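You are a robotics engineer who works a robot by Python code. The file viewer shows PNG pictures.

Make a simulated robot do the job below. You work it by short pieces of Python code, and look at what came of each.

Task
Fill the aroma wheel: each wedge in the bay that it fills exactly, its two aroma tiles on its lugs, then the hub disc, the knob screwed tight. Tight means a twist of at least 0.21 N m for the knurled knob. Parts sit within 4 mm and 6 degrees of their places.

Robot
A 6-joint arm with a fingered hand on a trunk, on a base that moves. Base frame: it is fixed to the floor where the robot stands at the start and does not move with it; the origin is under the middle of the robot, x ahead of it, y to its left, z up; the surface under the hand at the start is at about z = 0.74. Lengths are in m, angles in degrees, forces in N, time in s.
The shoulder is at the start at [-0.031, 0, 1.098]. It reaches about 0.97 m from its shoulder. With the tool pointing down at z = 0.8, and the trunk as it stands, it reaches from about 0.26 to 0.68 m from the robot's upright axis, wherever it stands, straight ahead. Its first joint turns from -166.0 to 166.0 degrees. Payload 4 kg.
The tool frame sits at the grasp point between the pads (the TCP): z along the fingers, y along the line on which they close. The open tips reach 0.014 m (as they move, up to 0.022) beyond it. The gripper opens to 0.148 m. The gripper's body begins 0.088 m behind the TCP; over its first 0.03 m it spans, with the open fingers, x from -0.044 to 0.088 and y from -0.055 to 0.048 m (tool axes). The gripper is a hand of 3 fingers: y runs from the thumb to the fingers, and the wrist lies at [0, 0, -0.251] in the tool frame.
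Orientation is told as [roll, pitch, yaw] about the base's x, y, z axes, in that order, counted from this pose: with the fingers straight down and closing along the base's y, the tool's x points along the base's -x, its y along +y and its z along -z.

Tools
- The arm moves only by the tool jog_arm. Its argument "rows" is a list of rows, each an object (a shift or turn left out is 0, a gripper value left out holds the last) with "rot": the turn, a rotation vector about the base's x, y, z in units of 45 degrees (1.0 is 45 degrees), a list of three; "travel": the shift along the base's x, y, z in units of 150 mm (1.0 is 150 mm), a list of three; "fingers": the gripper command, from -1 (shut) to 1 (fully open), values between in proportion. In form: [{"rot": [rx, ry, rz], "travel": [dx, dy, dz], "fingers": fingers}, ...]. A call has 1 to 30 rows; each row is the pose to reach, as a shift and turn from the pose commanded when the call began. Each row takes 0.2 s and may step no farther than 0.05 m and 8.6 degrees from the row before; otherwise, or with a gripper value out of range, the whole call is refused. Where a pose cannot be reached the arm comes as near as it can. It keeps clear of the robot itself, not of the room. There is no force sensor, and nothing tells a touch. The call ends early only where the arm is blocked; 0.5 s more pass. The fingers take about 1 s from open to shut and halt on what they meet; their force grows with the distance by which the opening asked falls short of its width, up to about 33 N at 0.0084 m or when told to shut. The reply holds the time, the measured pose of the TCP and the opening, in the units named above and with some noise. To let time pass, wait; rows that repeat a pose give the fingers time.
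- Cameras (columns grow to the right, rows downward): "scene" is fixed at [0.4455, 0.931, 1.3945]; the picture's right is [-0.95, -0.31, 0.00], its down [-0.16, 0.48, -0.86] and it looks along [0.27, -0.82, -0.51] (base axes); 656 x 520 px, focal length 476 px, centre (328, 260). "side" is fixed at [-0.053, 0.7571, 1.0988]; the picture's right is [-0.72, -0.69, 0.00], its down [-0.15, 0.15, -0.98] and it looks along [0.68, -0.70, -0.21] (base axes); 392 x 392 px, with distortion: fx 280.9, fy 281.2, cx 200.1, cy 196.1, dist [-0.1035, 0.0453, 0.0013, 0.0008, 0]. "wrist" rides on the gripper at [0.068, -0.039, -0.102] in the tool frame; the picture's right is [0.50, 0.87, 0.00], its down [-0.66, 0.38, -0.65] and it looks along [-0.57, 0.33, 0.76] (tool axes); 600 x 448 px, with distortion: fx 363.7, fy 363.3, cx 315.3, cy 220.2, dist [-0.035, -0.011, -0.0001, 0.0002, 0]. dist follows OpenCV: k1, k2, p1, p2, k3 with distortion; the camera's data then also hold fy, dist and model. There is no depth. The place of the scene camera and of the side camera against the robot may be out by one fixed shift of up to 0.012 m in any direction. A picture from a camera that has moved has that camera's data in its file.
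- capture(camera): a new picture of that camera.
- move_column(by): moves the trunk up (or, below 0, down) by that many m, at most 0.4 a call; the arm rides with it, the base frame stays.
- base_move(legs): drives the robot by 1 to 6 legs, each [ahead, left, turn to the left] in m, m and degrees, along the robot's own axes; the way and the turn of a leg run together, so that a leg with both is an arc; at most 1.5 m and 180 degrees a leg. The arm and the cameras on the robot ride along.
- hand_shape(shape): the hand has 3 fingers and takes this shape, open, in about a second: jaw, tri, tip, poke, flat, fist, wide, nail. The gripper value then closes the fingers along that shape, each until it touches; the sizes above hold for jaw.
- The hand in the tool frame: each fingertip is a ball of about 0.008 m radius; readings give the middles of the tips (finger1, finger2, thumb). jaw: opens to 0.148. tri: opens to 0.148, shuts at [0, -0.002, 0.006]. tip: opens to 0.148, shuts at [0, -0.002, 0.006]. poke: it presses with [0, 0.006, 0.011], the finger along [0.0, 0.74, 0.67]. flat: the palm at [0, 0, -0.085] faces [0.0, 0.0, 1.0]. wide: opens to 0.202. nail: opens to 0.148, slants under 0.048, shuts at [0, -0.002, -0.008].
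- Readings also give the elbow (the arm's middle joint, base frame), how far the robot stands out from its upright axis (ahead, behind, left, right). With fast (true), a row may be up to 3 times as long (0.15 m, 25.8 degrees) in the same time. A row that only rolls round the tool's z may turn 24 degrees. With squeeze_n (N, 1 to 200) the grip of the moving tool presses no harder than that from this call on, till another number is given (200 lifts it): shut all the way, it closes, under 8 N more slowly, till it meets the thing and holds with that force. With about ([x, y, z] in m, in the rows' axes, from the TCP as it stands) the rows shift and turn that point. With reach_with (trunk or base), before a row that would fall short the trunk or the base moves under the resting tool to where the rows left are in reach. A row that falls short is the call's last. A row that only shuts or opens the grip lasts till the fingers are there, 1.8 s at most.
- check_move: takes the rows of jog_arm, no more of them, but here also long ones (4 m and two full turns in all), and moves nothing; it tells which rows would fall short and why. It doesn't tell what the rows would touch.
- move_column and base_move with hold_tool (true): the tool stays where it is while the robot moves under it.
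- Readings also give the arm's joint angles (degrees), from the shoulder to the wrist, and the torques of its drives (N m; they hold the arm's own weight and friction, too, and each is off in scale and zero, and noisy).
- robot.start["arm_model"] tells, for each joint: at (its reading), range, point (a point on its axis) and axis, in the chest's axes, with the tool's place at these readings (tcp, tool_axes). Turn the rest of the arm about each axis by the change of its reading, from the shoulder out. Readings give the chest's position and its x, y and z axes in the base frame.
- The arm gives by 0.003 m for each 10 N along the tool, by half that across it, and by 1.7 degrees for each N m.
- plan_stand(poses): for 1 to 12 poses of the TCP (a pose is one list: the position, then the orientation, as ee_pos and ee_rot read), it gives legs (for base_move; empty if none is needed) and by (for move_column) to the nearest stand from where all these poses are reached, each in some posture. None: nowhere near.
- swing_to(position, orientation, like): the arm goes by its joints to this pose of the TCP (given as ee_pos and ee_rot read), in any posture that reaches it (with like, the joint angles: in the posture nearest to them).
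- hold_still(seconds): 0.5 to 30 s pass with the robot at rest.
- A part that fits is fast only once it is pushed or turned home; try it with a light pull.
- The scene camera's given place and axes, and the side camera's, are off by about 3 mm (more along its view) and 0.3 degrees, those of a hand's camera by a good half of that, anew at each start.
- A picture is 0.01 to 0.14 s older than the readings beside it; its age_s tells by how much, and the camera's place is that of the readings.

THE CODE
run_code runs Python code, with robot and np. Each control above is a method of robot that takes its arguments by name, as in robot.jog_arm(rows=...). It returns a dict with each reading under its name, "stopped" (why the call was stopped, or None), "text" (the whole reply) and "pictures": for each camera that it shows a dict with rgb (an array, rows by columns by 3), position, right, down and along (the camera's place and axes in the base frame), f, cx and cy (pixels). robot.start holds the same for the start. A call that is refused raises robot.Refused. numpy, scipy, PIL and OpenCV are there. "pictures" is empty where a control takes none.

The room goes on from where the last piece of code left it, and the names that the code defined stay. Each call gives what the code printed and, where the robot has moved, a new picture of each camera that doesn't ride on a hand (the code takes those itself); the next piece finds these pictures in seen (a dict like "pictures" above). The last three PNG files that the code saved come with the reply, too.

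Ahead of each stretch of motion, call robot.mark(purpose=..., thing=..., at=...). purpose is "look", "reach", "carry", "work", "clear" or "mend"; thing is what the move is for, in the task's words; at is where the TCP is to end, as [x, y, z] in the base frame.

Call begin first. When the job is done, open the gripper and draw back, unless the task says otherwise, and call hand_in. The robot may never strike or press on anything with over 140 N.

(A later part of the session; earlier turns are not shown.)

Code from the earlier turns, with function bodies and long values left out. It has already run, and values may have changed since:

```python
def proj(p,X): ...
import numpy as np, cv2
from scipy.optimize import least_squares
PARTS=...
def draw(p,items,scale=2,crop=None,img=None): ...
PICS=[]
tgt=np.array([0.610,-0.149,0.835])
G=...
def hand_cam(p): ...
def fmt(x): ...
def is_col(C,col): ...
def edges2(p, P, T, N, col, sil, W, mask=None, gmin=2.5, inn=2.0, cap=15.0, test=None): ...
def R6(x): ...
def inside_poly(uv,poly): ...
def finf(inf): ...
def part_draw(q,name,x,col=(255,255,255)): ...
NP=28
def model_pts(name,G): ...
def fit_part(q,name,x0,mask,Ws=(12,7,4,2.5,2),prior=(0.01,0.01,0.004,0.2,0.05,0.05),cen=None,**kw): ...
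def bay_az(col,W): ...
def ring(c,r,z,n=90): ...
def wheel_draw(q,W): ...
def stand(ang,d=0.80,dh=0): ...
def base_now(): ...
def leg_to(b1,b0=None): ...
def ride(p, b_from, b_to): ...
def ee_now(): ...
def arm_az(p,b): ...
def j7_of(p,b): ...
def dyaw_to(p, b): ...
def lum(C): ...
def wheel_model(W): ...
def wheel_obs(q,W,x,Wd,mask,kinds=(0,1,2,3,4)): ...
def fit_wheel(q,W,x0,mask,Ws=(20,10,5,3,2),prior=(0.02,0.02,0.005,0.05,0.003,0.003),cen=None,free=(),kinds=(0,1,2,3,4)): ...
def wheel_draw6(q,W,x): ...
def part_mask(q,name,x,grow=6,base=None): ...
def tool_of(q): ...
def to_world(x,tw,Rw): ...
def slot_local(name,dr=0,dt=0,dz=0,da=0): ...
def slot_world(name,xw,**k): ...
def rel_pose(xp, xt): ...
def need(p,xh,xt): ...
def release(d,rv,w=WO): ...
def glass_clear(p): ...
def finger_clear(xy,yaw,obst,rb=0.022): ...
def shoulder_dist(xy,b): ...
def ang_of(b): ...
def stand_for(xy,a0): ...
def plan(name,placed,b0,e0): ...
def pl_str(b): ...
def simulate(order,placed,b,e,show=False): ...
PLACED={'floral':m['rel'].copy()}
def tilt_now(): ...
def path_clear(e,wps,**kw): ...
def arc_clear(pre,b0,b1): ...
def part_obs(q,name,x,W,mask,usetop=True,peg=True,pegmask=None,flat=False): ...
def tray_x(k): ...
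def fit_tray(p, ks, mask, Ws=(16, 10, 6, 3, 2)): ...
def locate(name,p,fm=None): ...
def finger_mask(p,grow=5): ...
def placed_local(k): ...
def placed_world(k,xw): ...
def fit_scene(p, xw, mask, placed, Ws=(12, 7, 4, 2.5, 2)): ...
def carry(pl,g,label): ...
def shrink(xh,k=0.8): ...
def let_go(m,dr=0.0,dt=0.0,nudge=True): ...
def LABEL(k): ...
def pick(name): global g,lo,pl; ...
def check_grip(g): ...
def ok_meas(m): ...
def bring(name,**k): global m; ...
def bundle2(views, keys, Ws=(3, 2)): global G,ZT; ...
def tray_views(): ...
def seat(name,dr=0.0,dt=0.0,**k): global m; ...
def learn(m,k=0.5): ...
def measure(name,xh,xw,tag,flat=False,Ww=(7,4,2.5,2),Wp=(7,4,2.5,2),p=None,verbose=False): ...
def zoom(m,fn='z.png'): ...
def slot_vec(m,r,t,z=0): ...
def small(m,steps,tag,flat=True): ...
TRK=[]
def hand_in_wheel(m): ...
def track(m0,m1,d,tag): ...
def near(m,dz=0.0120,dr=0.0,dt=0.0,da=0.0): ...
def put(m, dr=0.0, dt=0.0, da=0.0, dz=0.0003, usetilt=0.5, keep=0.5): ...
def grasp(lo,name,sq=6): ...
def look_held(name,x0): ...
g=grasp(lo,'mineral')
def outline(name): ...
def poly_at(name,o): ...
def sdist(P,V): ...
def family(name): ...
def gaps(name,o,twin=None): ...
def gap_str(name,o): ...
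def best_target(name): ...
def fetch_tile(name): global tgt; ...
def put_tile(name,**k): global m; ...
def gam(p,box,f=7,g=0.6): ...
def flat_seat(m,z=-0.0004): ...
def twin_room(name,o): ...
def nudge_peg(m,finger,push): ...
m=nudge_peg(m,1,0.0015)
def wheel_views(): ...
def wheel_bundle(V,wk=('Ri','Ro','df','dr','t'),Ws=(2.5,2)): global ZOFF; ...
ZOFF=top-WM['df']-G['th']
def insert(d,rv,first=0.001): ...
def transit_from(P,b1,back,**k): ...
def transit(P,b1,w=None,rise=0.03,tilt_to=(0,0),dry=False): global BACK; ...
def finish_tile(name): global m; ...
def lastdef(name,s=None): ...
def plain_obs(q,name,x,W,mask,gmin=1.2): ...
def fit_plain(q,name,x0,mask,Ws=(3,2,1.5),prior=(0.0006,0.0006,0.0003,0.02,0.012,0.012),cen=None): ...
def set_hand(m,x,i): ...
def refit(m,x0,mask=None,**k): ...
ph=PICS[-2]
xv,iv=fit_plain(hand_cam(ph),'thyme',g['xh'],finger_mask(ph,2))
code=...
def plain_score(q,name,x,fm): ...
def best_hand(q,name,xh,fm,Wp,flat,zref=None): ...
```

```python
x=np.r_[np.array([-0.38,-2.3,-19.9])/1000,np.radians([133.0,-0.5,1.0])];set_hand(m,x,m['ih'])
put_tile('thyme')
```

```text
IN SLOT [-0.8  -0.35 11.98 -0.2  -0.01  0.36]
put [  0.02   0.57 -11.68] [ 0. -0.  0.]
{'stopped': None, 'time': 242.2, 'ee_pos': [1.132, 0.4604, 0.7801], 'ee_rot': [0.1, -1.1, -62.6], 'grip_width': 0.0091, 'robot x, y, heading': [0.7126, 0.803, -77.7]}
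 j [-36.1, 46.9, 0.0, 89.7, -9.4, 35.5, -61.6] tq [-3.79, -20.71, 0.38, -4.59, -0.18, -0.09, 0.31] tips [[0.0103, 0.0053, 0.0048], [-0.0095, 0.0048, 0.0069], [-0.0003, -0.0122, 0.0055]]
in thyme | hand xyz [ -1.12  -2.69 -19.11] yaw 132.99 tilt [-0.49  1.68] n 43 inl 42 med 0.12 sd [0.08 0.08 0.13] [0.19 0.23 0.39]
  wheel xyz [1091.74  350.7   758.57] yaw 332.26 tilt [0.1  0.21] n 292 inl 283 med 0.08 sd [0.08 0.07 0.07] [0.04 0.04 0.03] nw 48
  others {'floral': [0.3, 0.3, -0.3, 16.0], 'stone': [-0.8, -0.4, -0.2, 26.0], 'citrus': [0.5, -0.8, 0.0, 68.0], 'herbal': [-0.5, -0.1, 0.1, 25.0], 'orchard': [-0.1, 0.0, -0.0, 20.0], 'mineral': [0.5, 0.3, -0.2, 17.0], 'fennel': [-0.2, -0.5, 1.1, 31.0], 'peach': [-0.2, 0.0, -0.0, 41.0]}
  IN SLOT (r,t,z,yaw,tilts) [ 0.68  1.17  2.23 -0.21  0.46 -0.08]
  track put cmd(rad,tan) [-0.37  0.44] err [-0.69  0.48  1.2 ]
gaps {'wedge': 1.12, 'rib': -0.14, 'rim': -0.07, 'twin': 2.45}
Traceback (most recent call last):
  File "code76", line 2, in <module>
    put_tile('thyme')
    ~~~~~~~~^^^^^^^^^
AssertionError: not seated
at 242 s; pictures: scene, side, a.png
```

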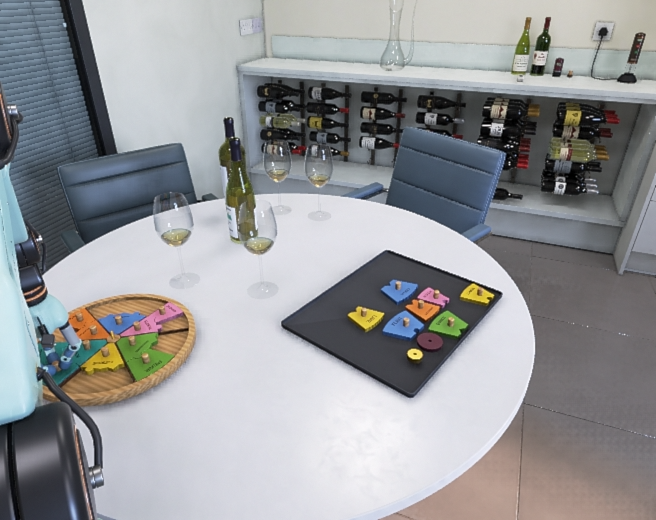

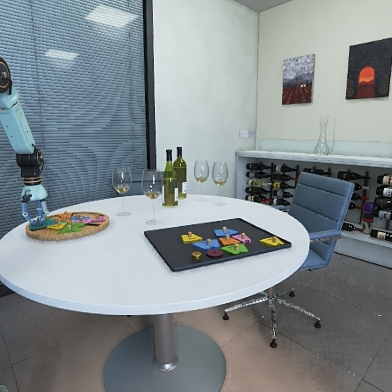

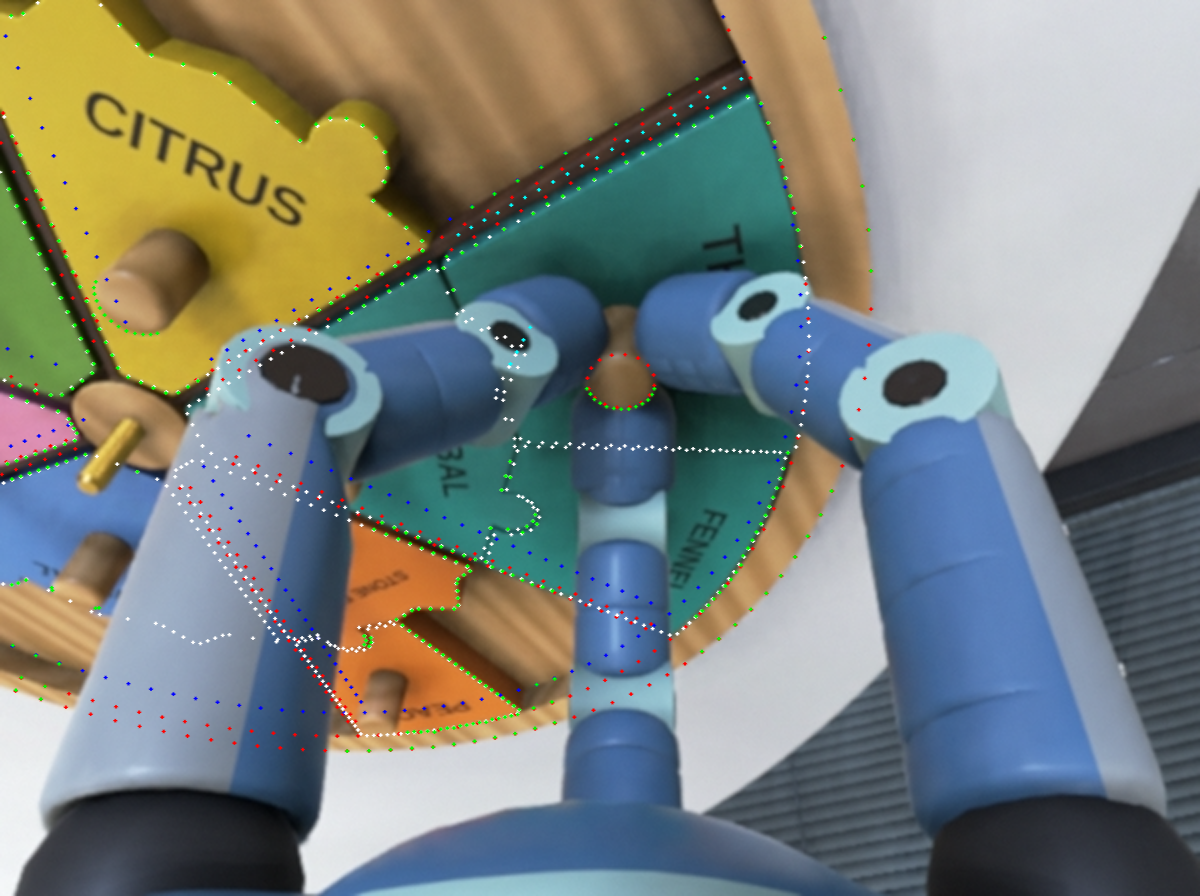

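```python
set_hand(m,x,m['ih']);print(gap_str('thyme',m['rel'][[0,1,3]]))
assert m['rel'][2]<2 and np.linalg.norm(m['rel'][4:])<1.5
finish_tile('thyme')
```

```text
IN SLOT [ 0.45  0.35  1.46 -0.2  -0.02  0.39]
{'wedge': 1.49, 'rib': 0.59, 'rim': 0.37, 'twin': 1.6}
let go [ 0.26 -0.57 -1.26] [0. 0. 0.]
{'stopped': None, 'time': 243.7, 'ee_pos': [1.1317, 0.46, 0.7783], 'ee_rot': [0.2, -1.1, -62.6], 'grip_width': 0.029, 'robot x, y, heading': [0.7126, 0.8029, -77.7]}
 j [-36.1, 47.1, 0.0, 89.7, -9.4, 35.3, -61.6] tq [-4.18, -20.39, 0.37, -4.73, -0.13, 0.01, 0.29] tips [[0.0193, 0.0114, 0.0059], [-0.0187, 0.0105, 0.0061], [0.0004, -0.0224, 0.0053]]
released thyme | hand xyz [ -0.51  -2.17 -18.64] yaw 133.80 tilt [0.19 1.57] n 55 inl 51 med 0.19 sd [0.08 0.09 0.16] [0.11 0.16 0.17]
  wheel xyz [1092.33  351.55  759.96] yaw 332.20 tilt [0.2  0.13] n 280 inl 270 med 0.08 sd [0.09 0.07 0.08] [0.04 0.04 0.04] nw 52
  others {'floral': [0.2, 0.3, -0.3, 14.0], 'stone': [-0.9, -0.3, -0.2, 29.0], 'citrus': [0.6, -0.8, 0.1, 54.0], 'herbal': [-0.4, -0.1, 0.3, 23.0], 'orchard': [-0.2, -0.0, -0.0, 19.0], 'mineral': [0.5, 0.3, -0.2, 11.0], 'fennel': [-0.5, -0.6, 0.3, 31.0], 'peach': [-0.2, 0.0, -0.0, 47.0]}
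  IN SLOT (r,t,z,yaw,tilts) [ 0.49  0.36  0.1   0.61 -0.1  -0.51]
SEATED thyme [ 0.35  0.29 -0.09  0.25 -0.   -0.  ] n 55 inl 48 med 0.18 sd [0.05 0.04 0.02] [0.09 0.02 0.02] {'wedge': 1.31, 'rib': 0.52, 'rim': 0.61, 'twin': 1.76}
at 244 s; pictures: scene, side, a.png
```

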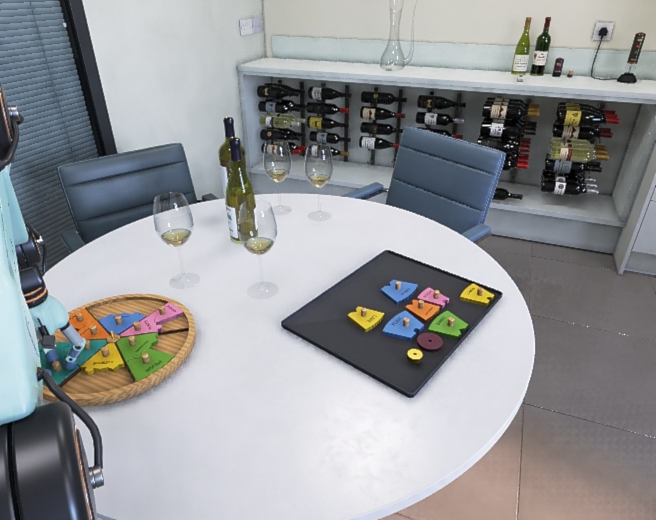

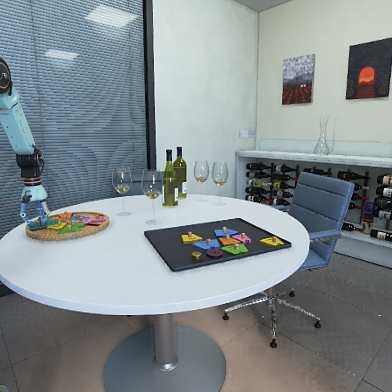

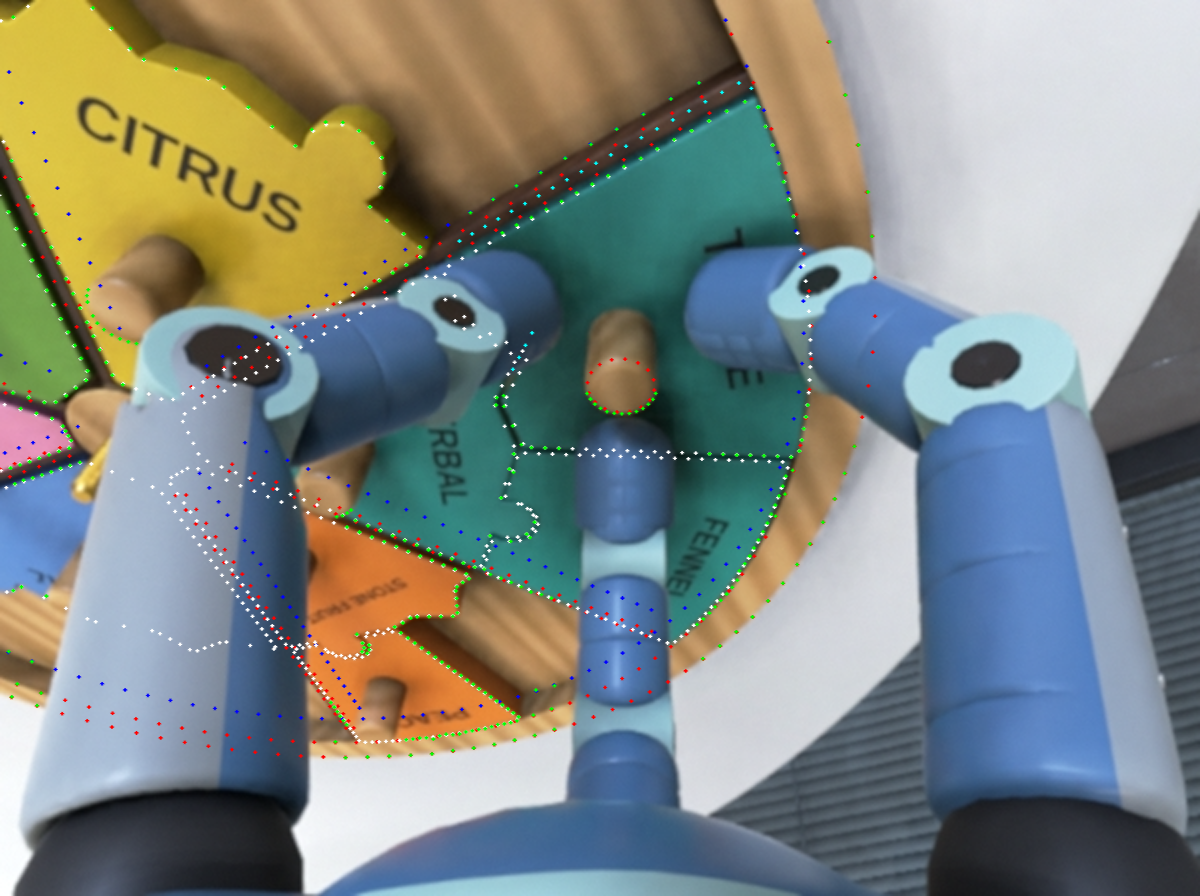

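```python
for t in TRK: print(t[0],t[1],np.round(t[2],2))
fetch_tile('quince')
```

```text
near mineral [-1.53 22.1   0.45  0.98  1.  ]
put mineral [-0.19 -0.41 -0.33 -0.4   0.35]
near pear [-0.96 -6.23 -0.59 -0.91  1.03]
put pear [ 0.26  0.64  0.45 -0.33  3.29]
near fennel [ 3.88  3.29 -0.22  0.49 -0.09]
put fennel [-0.08 -0.21 -0.98  0.44  0.  ]
near peach [0.84 0.73 0.96 0.88 0.78]
put peach [-0.44 -0.3  -0.97 -0.28 -0.37]
near jasmine [-0.92  0.36  0.23 -0.04 -0.49]
put jasmine [ 0.05  0.05 -0.12 -0.05  0.98]
near thyme [ 0.58 -2.34  0.24 -0.57 -0.32]
put thyme [-0.37  0.44 -0.69  0.48  1.2 ]
quince   T 119 W 119 yaw -45->172 j7 -136->60 turns 1 143 fingers 24.8 glass 143
transit d [-0.665 -0.252  0.052] turn 1 j7 -131 bow 0.00 glass 0.167 arc [0.333 0.77 ]
base [0.5133, 0.726, -61.1] for [  0.504   0.723 -61.   ] [] None
{'stopped': None, 'time': 250.5, 'ee_pos': [0.4485, 0.0835, 0.8296], 'ee_rot': [-0.1, 0.0, -45.0], 'grip_width': 0.0291, 'robot x, y, heading': [0.5133, 0.726, -61.1]}
 j [33.6, 57.3, 0.0, 55.9, 5.8, 59.5, -142.2] tq [0.62, -23.48, 0.51, -5.91, -0.2, -0.1, 0.33] tips [[0.0193, 0.0114, 0.0059], [-0.0187, 0.0105, 0.0061], [0.0004, -0.0224, 0.0053]]
camera off [-0.5  0.2  0.5  0.3 -0.2 -0. ] med 0.10 n 315
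found quince xyz [438.68  82.65 751.9 ] yaw -21.51 tilt [-0.   -0.01] n 67 inl 62 med 0.13 sd [0.06 0.04 0.15] [0.09 0.06 0.06] | off [-0.2 -0.   0.5] | move [ -8.7  -2.1 -58.9]
{'stopped': None, 'time': 253.2, 'ee_pos': [0.4403, 0.0819, 0.7703], 'ee_rot': [-0.1, 0.0, -45.0], 'grip_width': 0.0114, 'robot x, y, heading': [0.513, 0.7258, -61.1]}
 j [33.9, 63.8, 0.0, 52.8, 6.0, 56.1, -142.9] tq [0.39, -23.51, 0.15, -6.21, -0.09, -0.02, 0.29] tips [[0.0102, 0.0067, 0.005], [-0.0096, 0.006, 0.0048], [0.0005, -0.0135, 0.0048]]
held xyz [ -0.4  -2.1 -19.3] yaw 23.06 tilt [0.18 0.  ] n 50 inl 49 med 0.13 sd [0.08 0.04 0.12] [0.11 0.14 0.15]
target [0.16 0.16 0.17] {'wedge': 0.86, 'rib': 0.67, 'rim': 0.8, 'twin': 0.65}
transit d [0.542 0.24  0.065] turn -143 j7 52 bow 0.00 glass 0.080 arc [1 1]
{'stopped': None, 'time': 257.7, 'ee_pos': [0.9797, 0.3215, 0.8357], 'ee_rot': [0.2, 0.1, 172.2], 'grip_width': 0.0109, 'robot x, y, heading': [0.513, 0.7258, -61.1]}
 j [-19.3, 51.1, 0.0, 66.0, -3.8, 54.3, 58.2] tq [-2.49, -22.8, 0.02, -5.83, 0.01, -0.09, 0.28] tips [[0.0102, 0.0067, 0.005], [-0.0096, 0.006, 0.0048], [-0.0009, -0.0117, 0.0055]]
hover quince | hand xyz [ -0.27  -1.95 -18.41] yaw 23.97 tilt [-0.35  1.37] n 47 inl 37 med 0.18 sd [0.12 0.08 0.26] [0.12 0.2  0.25]
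  wheel xyz [1093.51  353.03  758.45] yaw 332.38 tilt [0.15 0.07] n 217 inl 207 med 0.12 sd [0.12 0.14 0.25] [0.06 0.08 0.13] nw 33
  others {'floral': [0.0, -0.1, -0.3, 28.0], 'orchard': [0.1, -0.4, -0.2, 27.0], 'pear': [0.9, -0.0, 0.7, 55.0], 'jasmine': [-0.1, -0.3, 0.2, 74.0]}
  IN SLOT (r,t,z,yaw,tilts) [ 3.52 -1.19 57.31  1.05  0.74  1.34]
near [  3.9  -0.4 -45.3] [ 0.4   1.21 -0.88]
{'stopped': None, 'time': 259.2, 'ee_pos': [0.9856, 0.3211, 0.7887], 'ee_rot': [0.1, -1.6, 171.3], 'grip_width': 0.0105, 'robot x, y, heading': [0.513, 0.7258, -61.1]}
 j [-19.6, 57.4, 0.0, 61.2, -4.7, 54.4, 59.9] tq [-2.8, -23.48, 0.02, -5.93, -0.12, -0.02, 0.27] tips [[0.0102, 0.0067, 0.005], [-0.0101, 0.0055, 0.0055], [-0.0009, -0.0117, 0.0055]]
near quince | hand xyz [  0.02  -1.84 -19.64] yaw 23.57 tilt [-0.22  1.53] n 47 inl 41 med 0.19 sd [0.08 0.06 0.14] [0.14 0.21 0.18]
  wheel xyz [1093.48  353.39  758.97] yaw 332.29 tilt [ 0.06 -0.21] n 174 inl 170 med 0.12 sd [0.13 0.15 0.19] [0.07 0.05 0.11] nw 10
  others {'floral': [0.1, 0.4, -0.4, 36.0], 'orchard': [-0.2, -0.3, 0.1, 21.0], 'pear': [0.1, -0.1, 1.2, 54.0], 'jasmine': [0.3, -0.0, 0.1, 53.0]}
  IN SLOT (r,t,z,yaw,tilts) [-1.06  1.19 11.27 -0.11 -0.11 -0.12]
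  track near cmd(rad,tan) [3.19 2.28] err [ 1.78  0.73 -0.01]
target [0.15 0.15 0.16] {'wedge': 0.86, 'rib': 0.68, 'rim': 0.8, 'twin': 0.66} now {'wedge': -0.81, 'rib': -0.6, 'rim': 1.62, 'twin': 1.11}
at 259 s; pictures: scene, side, a.png, b.png, c.png
```

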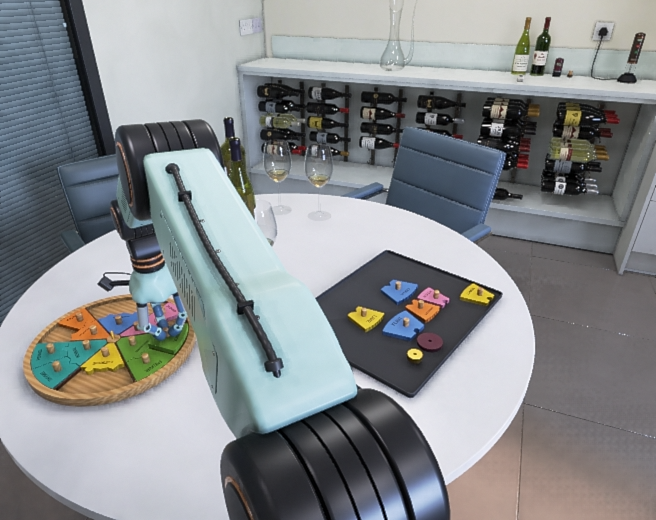

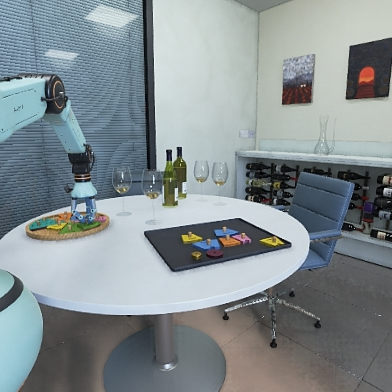

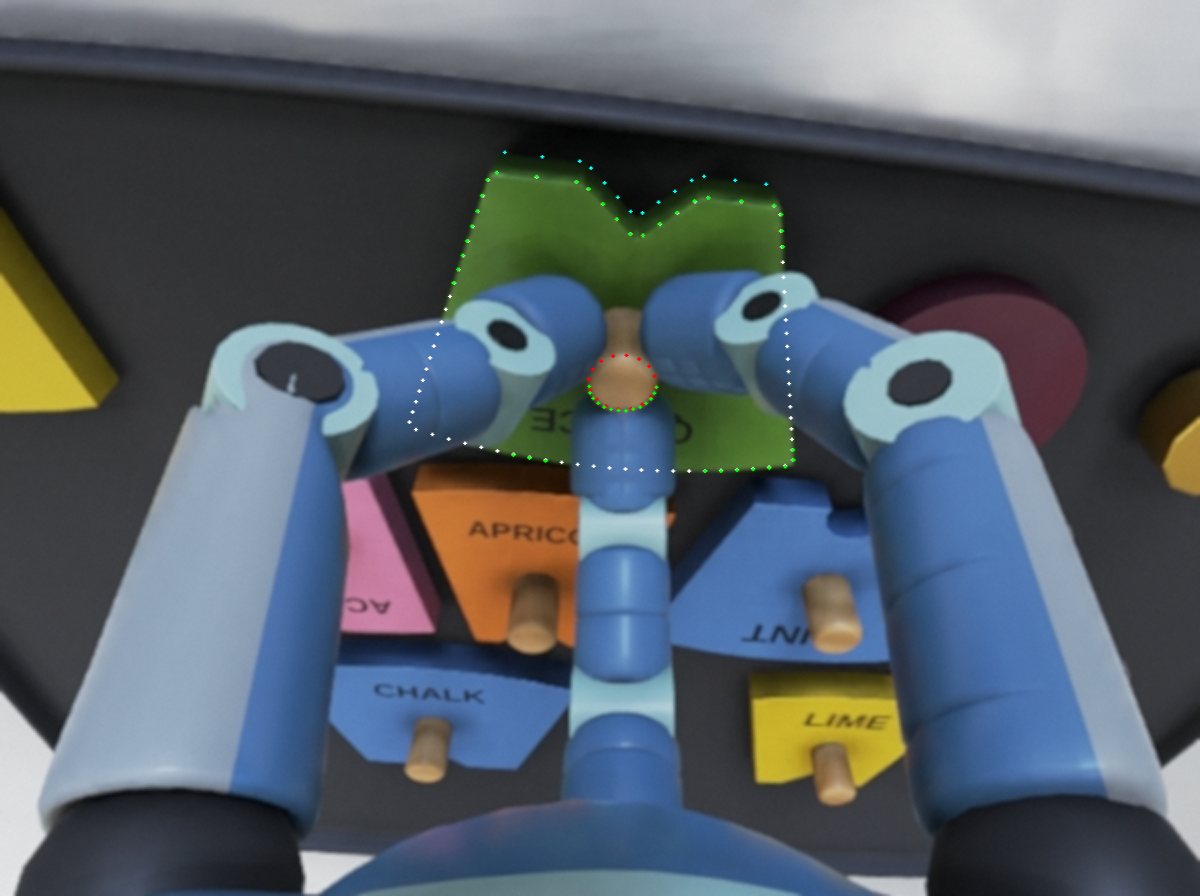

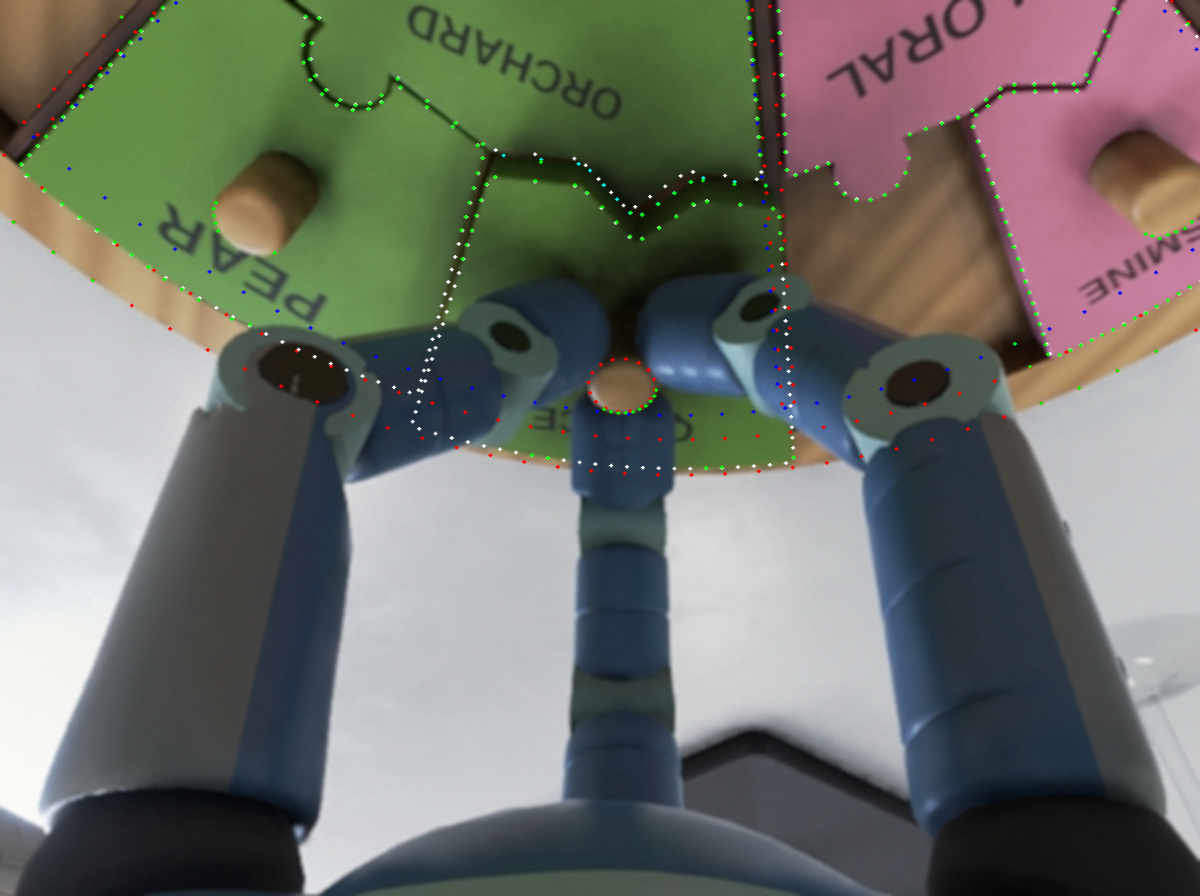

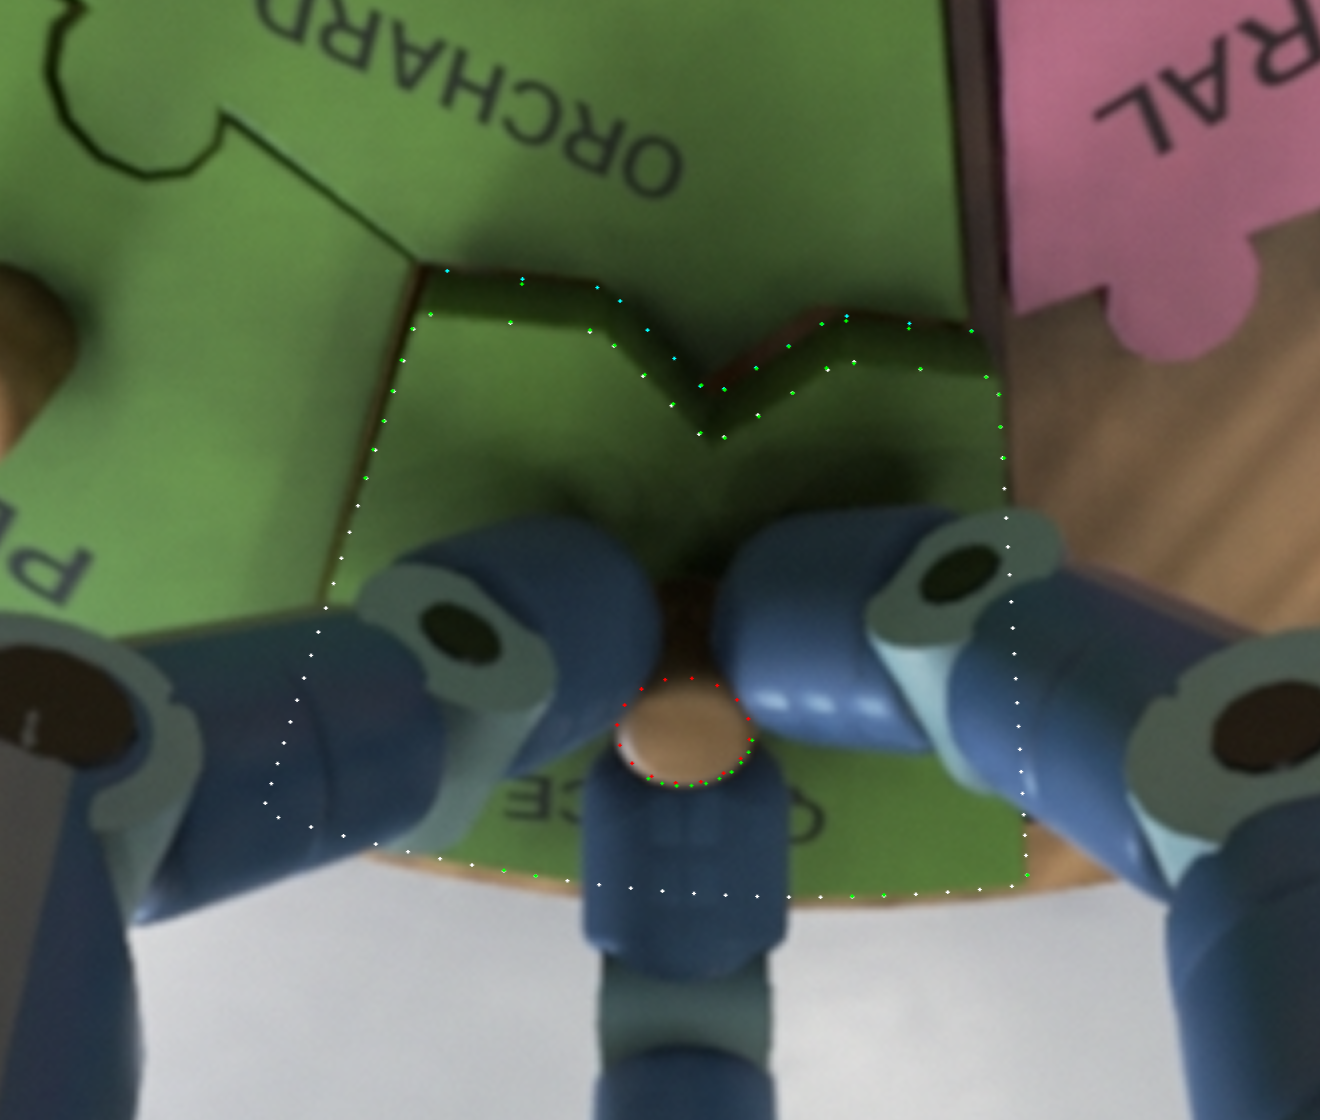

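```python
def line_up(m,dz=-0.3,gain=0.85):
    e=(np.array(tgt[:2])-m['rel'][:2])*gain;ya=(tgt[2]-m['rel'][3]);ya=ya*0.8*(abs(ya)>0.25)
    m1=small(m,[(e[0]*0.7,e[1]*0.7,dz*0.5,ya*0.7),(e[0],e[1],dz,ya)],'lined '+m['name'])
    print('now',gap_str(m['name'],m1['rel'][[0,1,3]]));return m1
import inspect
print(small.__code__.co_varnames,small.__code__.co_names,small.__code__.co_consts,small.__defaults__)
xh_prev=m['xh'].copy()
m=line_up(m);zoom(m,'c.png');m['im'].save('b.png')
```

```text
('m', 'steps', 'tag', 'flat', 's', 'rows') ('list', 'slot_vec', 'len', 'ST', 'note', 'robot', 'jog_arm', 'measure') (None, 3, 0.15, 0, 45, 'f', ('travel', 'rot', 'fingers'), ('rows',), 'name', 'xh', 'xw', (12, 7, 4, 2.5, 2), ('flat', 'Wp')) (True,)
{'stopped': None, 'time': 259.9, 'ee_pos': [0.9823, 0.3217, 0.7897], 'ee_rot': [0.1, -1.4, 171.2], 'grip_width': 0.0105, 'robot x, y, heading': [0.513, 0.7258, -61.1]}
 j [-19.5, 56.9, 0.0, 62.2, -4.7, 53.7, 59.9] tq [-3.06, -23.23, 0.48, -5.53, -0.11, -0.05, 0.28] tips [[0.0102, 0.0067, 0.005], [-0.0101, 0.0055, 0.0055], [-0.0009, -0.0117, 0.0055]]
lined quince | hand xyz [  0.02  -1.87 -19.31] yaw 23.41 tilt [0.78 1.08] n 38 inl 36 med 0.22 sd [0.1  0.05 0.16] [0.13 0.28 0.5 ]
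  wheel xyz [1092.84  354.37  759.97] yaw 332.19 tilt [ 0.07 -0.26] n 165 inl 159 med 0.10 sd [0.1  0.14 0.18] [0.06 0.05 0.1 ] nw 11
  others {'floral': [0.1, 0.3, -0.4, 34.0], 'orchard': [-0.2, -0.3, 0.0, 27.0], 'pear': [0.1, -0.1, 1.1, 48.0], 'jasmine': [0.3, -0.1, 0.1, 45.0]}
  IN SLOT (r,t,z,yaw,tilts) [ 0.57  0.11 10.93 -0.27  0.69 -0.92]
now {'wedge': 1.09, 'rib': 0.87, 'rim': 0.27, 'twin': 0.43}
at 260 s; pictures: scene, side, c.png, b.png
```

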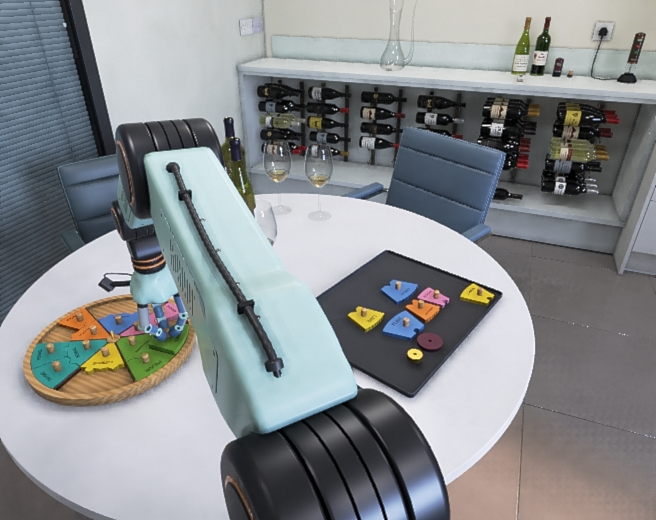

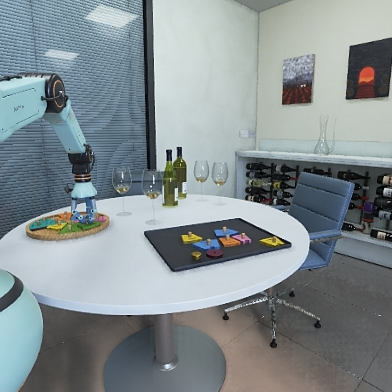

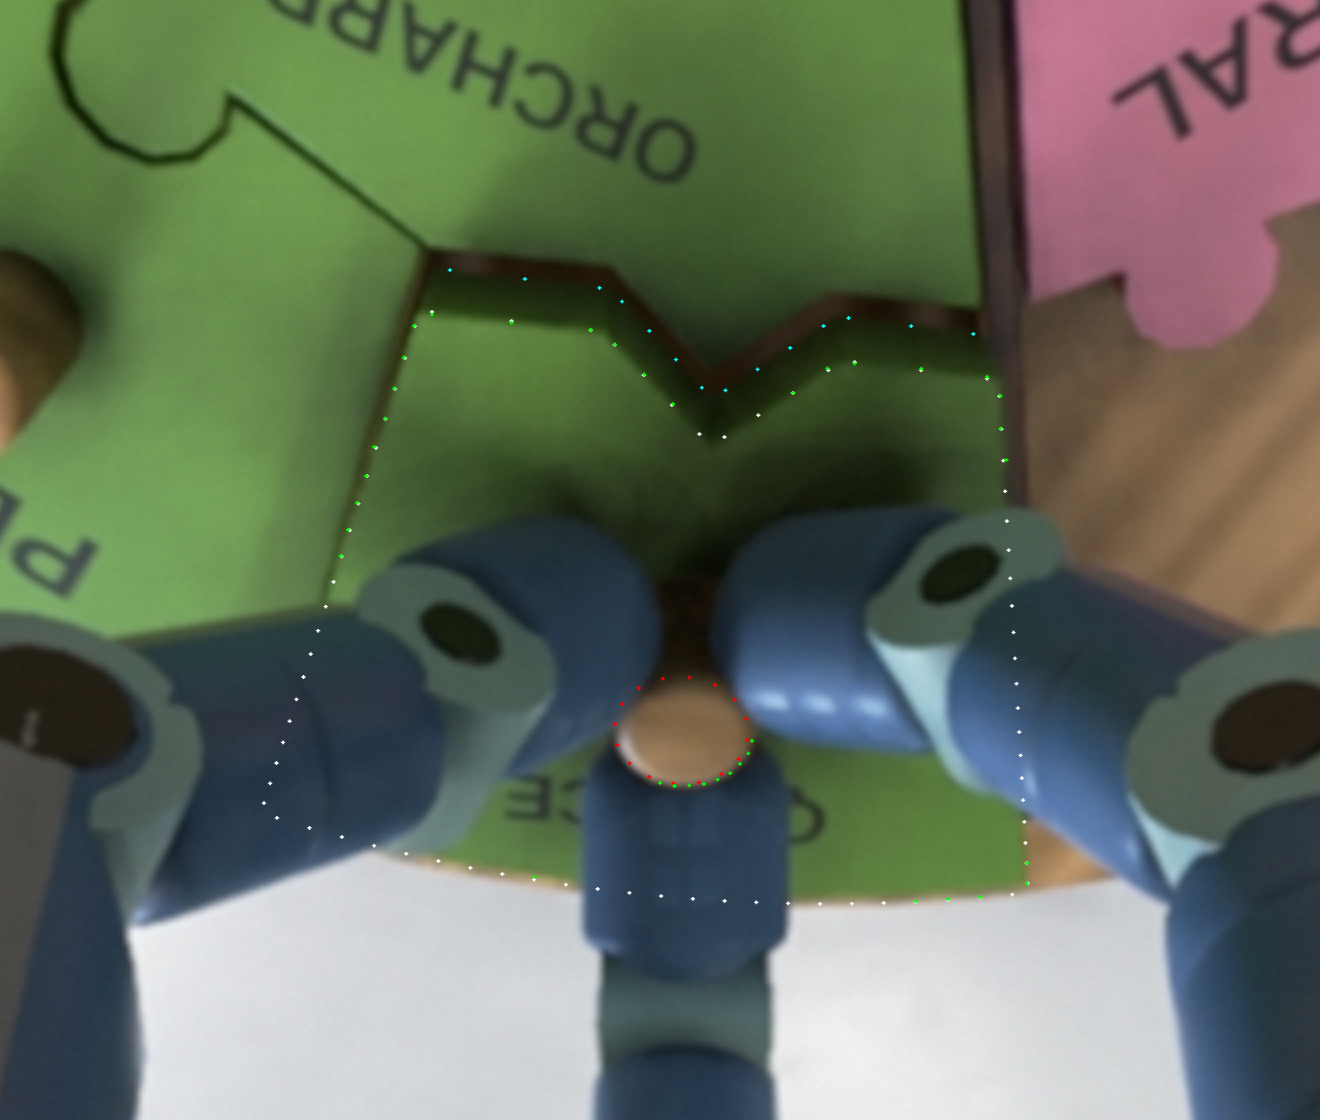

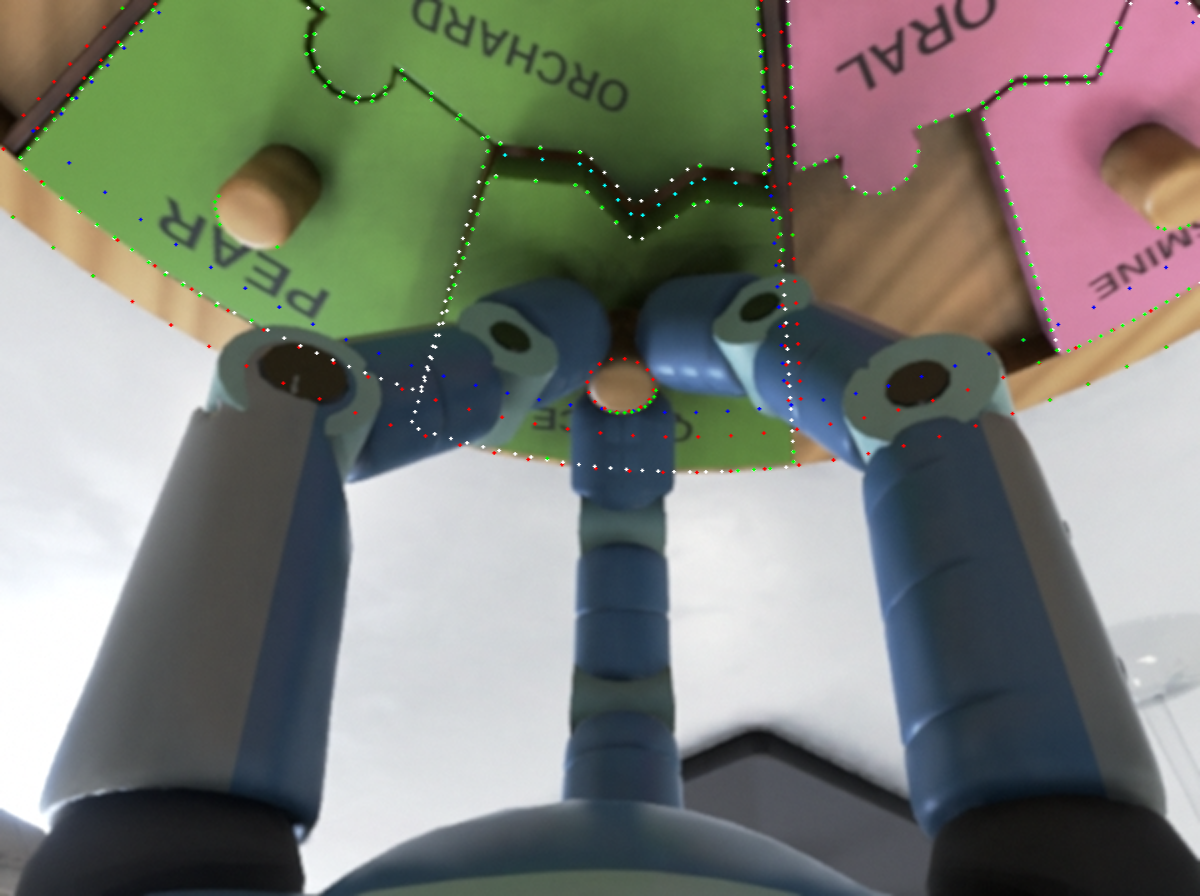

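```python
set_hand(m,(xh_prev*2+m['xh'])/3,m['ih']);m.pop('err',None)
tgt=np.array([0.08,0.25,0.16])
put_tile('quince',dz=0.0)
```

```text
IN SLOT [ 0.59  0.12 10.71 -0.17  0.2  -0.38]
put [  0.58   0.02 -10.7 ] [ 0.   -0.    0.27]
{'stopped': None, 'time': 261.7, 'ee_pos': [0.9845, 0.3216, 0.78], 'ee_rot': [0.1, -1.4, 171.2], 'grip_width': 0.0104, 'robot x, y, heading': [0.513, 0.7258, -61.1]}
 j [-19.5, 58.1, 0.0, 61.4, -4.8, 53.3, 59.9] tq [-2.72, -22.99, 0.19, -5.31, -0.03, -0.08, 0.28] tips [[0.0102, 0.0067, 0.005], [-0.0101, 0.0055, 0.0055], [-0.0009, -0.0117, 0.0055]]
in quince | hand xyz [  0.1   -1.93 -19.77] yaw 23.60 tilt [-0.38  1.21] n 42 inl 42 med 0.06 sd [0.07 0.04 0.12] [0.09 0.15 0.17]
  wheel xyz [1092.75  353.02  758.58] yaw 332.28 tilt [ 0.03 -0.28] n 162 inl 160 med 0.09 sd [0.09 0.14 0.15] [0.06 0.04 0.07] nw 18
  others {'floral': [0.1, 0.4, -0.4, 36.0], 'orchard': [-0.2, -0.3, 0.1, 21.0], 'pear': [0.1, -0.1, 0.8, 43.0], 'jasmine': [0.4, -0.0, 0.0, 44.0]}
  IN SLOT (r,t,z,yaw,tilts) [-0.19  0.3   0.75 -0.06 -0.36 -0.34]
  track put cmd(rad,tan) [0.42 0.4 ] err [0.3  0.17 0.98]
gaps {'wedge': 0.45, 'rib': 0.53, 'rim': 1.07, 'twin': 0.54}
let go [-0.27 -0.02 -0.56] [0. 0. 0.]
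{'stopped': None, 'time': 262.9, 'ee_pos': [0.9845, 0.3217, 0.7801], 'ee_rot': [0.1, -1.4, 171.2], 'grip_width': 0.0284, 'robot x, y, heading': [0.513, 0.7258, -61.1]}
 j [-19.5, 58.1, 0.0, 61.4, -4.8, 53.3, 59.9] tq [-2.87, -23.09, 0.55, -5.78, -0.05, 0.01, 0.3] tips [[0.0184, 0.0115, 0.0066], [-0.0187, 0.0119, 0.006], [0.0005, -0.0216, 0.0059]]
released quince | hand xyz [  0.03  -1.86 -20.33] yaw 23.51 tilt [-0.45  0.97] n 47 inl 42 med 0.12 sd [0.1  0.05 0.18] [0.11 0.15 0.16]
  wheel xyz [1093.18  353.07  758.83] yaw 332.28 tilt [ 0.02 -0.31] n 161 inl 158 med 0.09 sd [0.09 0.15 0.15] [0.06 0.04 0.07] nw 20
  others {'floral': [0.0, 0.4, -0.3, 36.0], 'orchard': [-0.2, -0.3, 0.1, 21.0], 'pear': [0.1, -0.2, 0.9, 47.0], 'jasmine': [0.3, -0.0, 0.1, 37.0]}
  IN SLOT (r,t,z,yaw,tilts) [ 0.21  0.33  0.1  -0.15 -0.53 -0.55]
SEATED quince [ 0.3   0.34 -0.09 -0.14  0.   -0.  ] n 47 inl 41 med 0.22 sd [0.05 0.04 0.02] [0.09 0.02 0.02] {'wedge': 0.77, 'rib': 0.62, 'rim': 0.54, 'twin': 0.82}
at 263 s; pictures: scene, side, a.png
```

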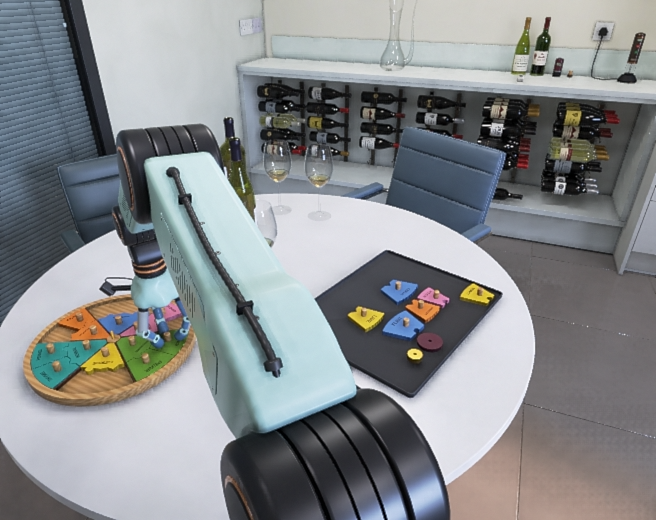

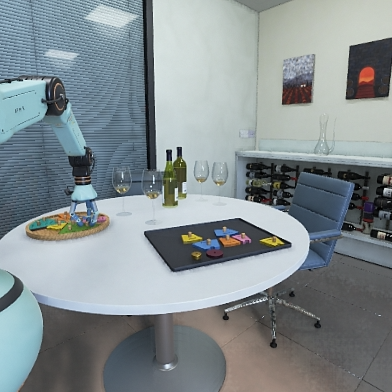

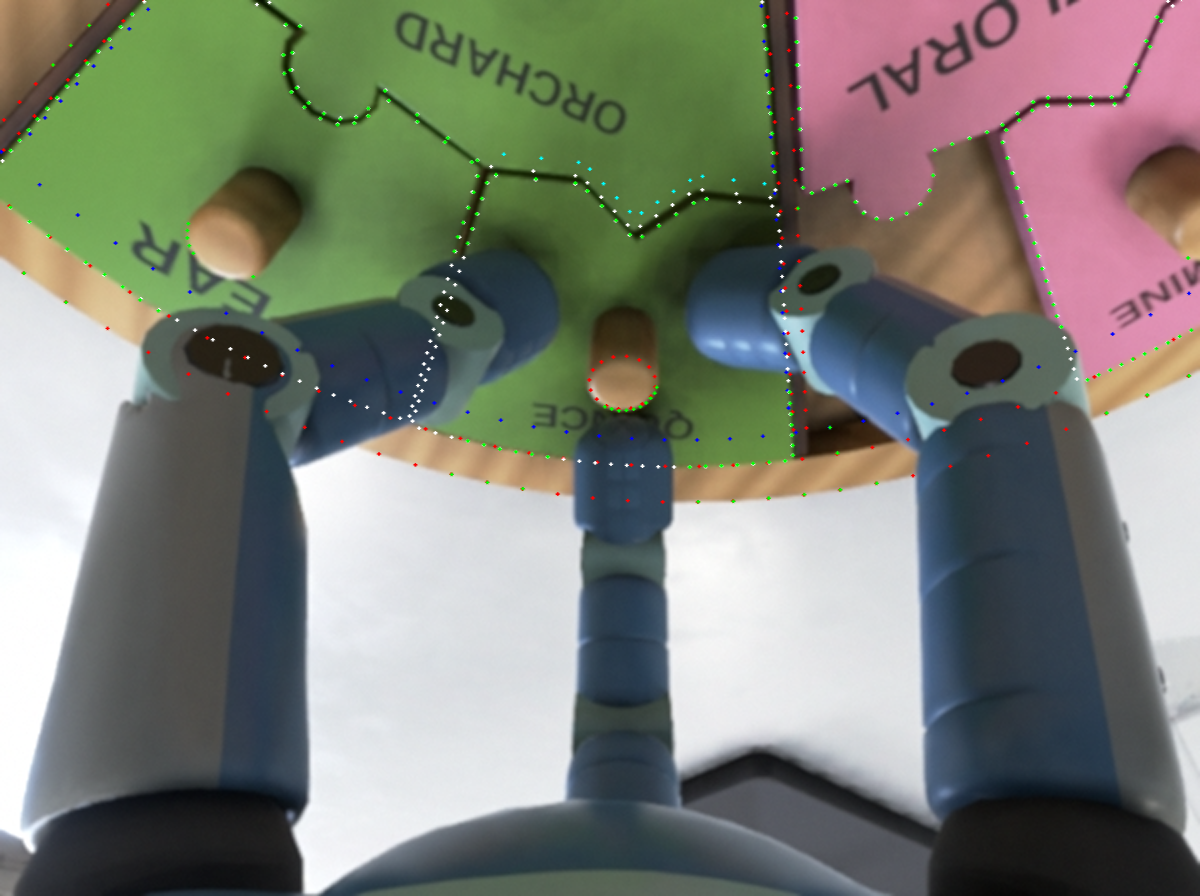

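```python
for k in ['lemon','lime','acacia','apricot','chalk','flint']: print(pl_str(plan(k,PLACED,base_now(),ee_now())))
fetch_tile('lemon')
```

```text
lemon    T 136 W 122 yaw -171->-49 j7 2->-63 turns 1 137 fingers 17.4 glass 260
lime     T 118 W 118 yaw 171->142 j7 23->100 turns 0 29 fingers 28.5 glass 126
acacia   T 132 W 111 yaw -132->113 j7 -32->108 turns 43 93 fingers 17.0 glass 61
apricot  T 126 W 102 yaw -138->74 j7 -30->155 turns 44 124 fingers 13.9 glass 166
chalk    T 138 W 93 yaw -168->-13 j7 17->-135 turns 1 201 fingers 26.3 glass 80
flint    T 118 W 94 yaw 171->109 j7 15->98 turns 0 37 fingers 22.6 glass 34
lemon    T 136 W 122 yaw -171->-49 j7 2->-63 turns 1 137 fingers 17.4 glass 260
transit d [-0.602 -0.227  0.05 ] turn 1 j7 2 bow 0.00 glass 0.090 arc [0.361 0.768]
base [0.3289, 0.5888, -44.0] for [  0.323   0.585 -44.   ] [] None
{'stopped': None, 'time': 269.5, 'ee_pos': [0.3894, -0.0544, 0.8292], 'ee_rot': [0.1, 0.1, -170.7], 'grip_width': 0.0281, 'robot x, y, heading': [0.3289, 0.5888, -44.0]}
 j [39.3, 57.5, 0.0, 56.9, 6.7, 58.7, -5.4] tq [0.71, -23.23, 0.22, -5.8, -0.11, -0.11, 0.28] tips [[0.0184, 0.0115, 0.0066], [-0.0187, 0.0119, 0.006], [0.0005, -0.0216, 0.0059]]
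camera off [-0.3 -1.9 -0.8 -1.1  0.6 -2.9] med 0.04 n 55
found lemon xyz [384.13 -56.75 751.46] yaw -21.73 tilt [ 0.02 -0.02] n 69 inl 68 med 0.06 sd [0.06 0.05 0.15] [0.12 0.06 0.06] | off [0.  0.  0.1] | move [ -4.6  -1.9 -57.3]
{'stopped': None, 'time': 272.0, 'ee_pos': [0.3846, -0.0582, 0.7704], 'ee_rot': [0.1, 0.1, -170.7], 'grip_width': 0.0098, 'robot x, y, heading': [0.3287, 0.5885, -44.0]}
 j [39.2, 63.8, 0.0, 53.9, 6.9, 55.4, -5.8] tq [0.93, -23.52, 0.3, -6.32, -0.13, 0.03, 0.3] tips [[0.0112, 0.0069, 0.0048], [-0.0112, 0.0063, 0.0053], [0.0002, -0.0107, 0.006]]
held xyz [ -0.98  -1.19 -17.39] yaw 150.63 tilt [ 0.88 -1.29] n 42 inl 33 med 0.31 sd [0.11 0.1  0.18] [0.16 0.23 0.27]
Traceback (most recent call last):
  File "code81", line 2, in <module>
    fetch_tile('lemon')
    ~~~~~~~~~~^^^^^^^^^
AssertionError: grip
at 272 s; pictures: scene, side, a.png
```

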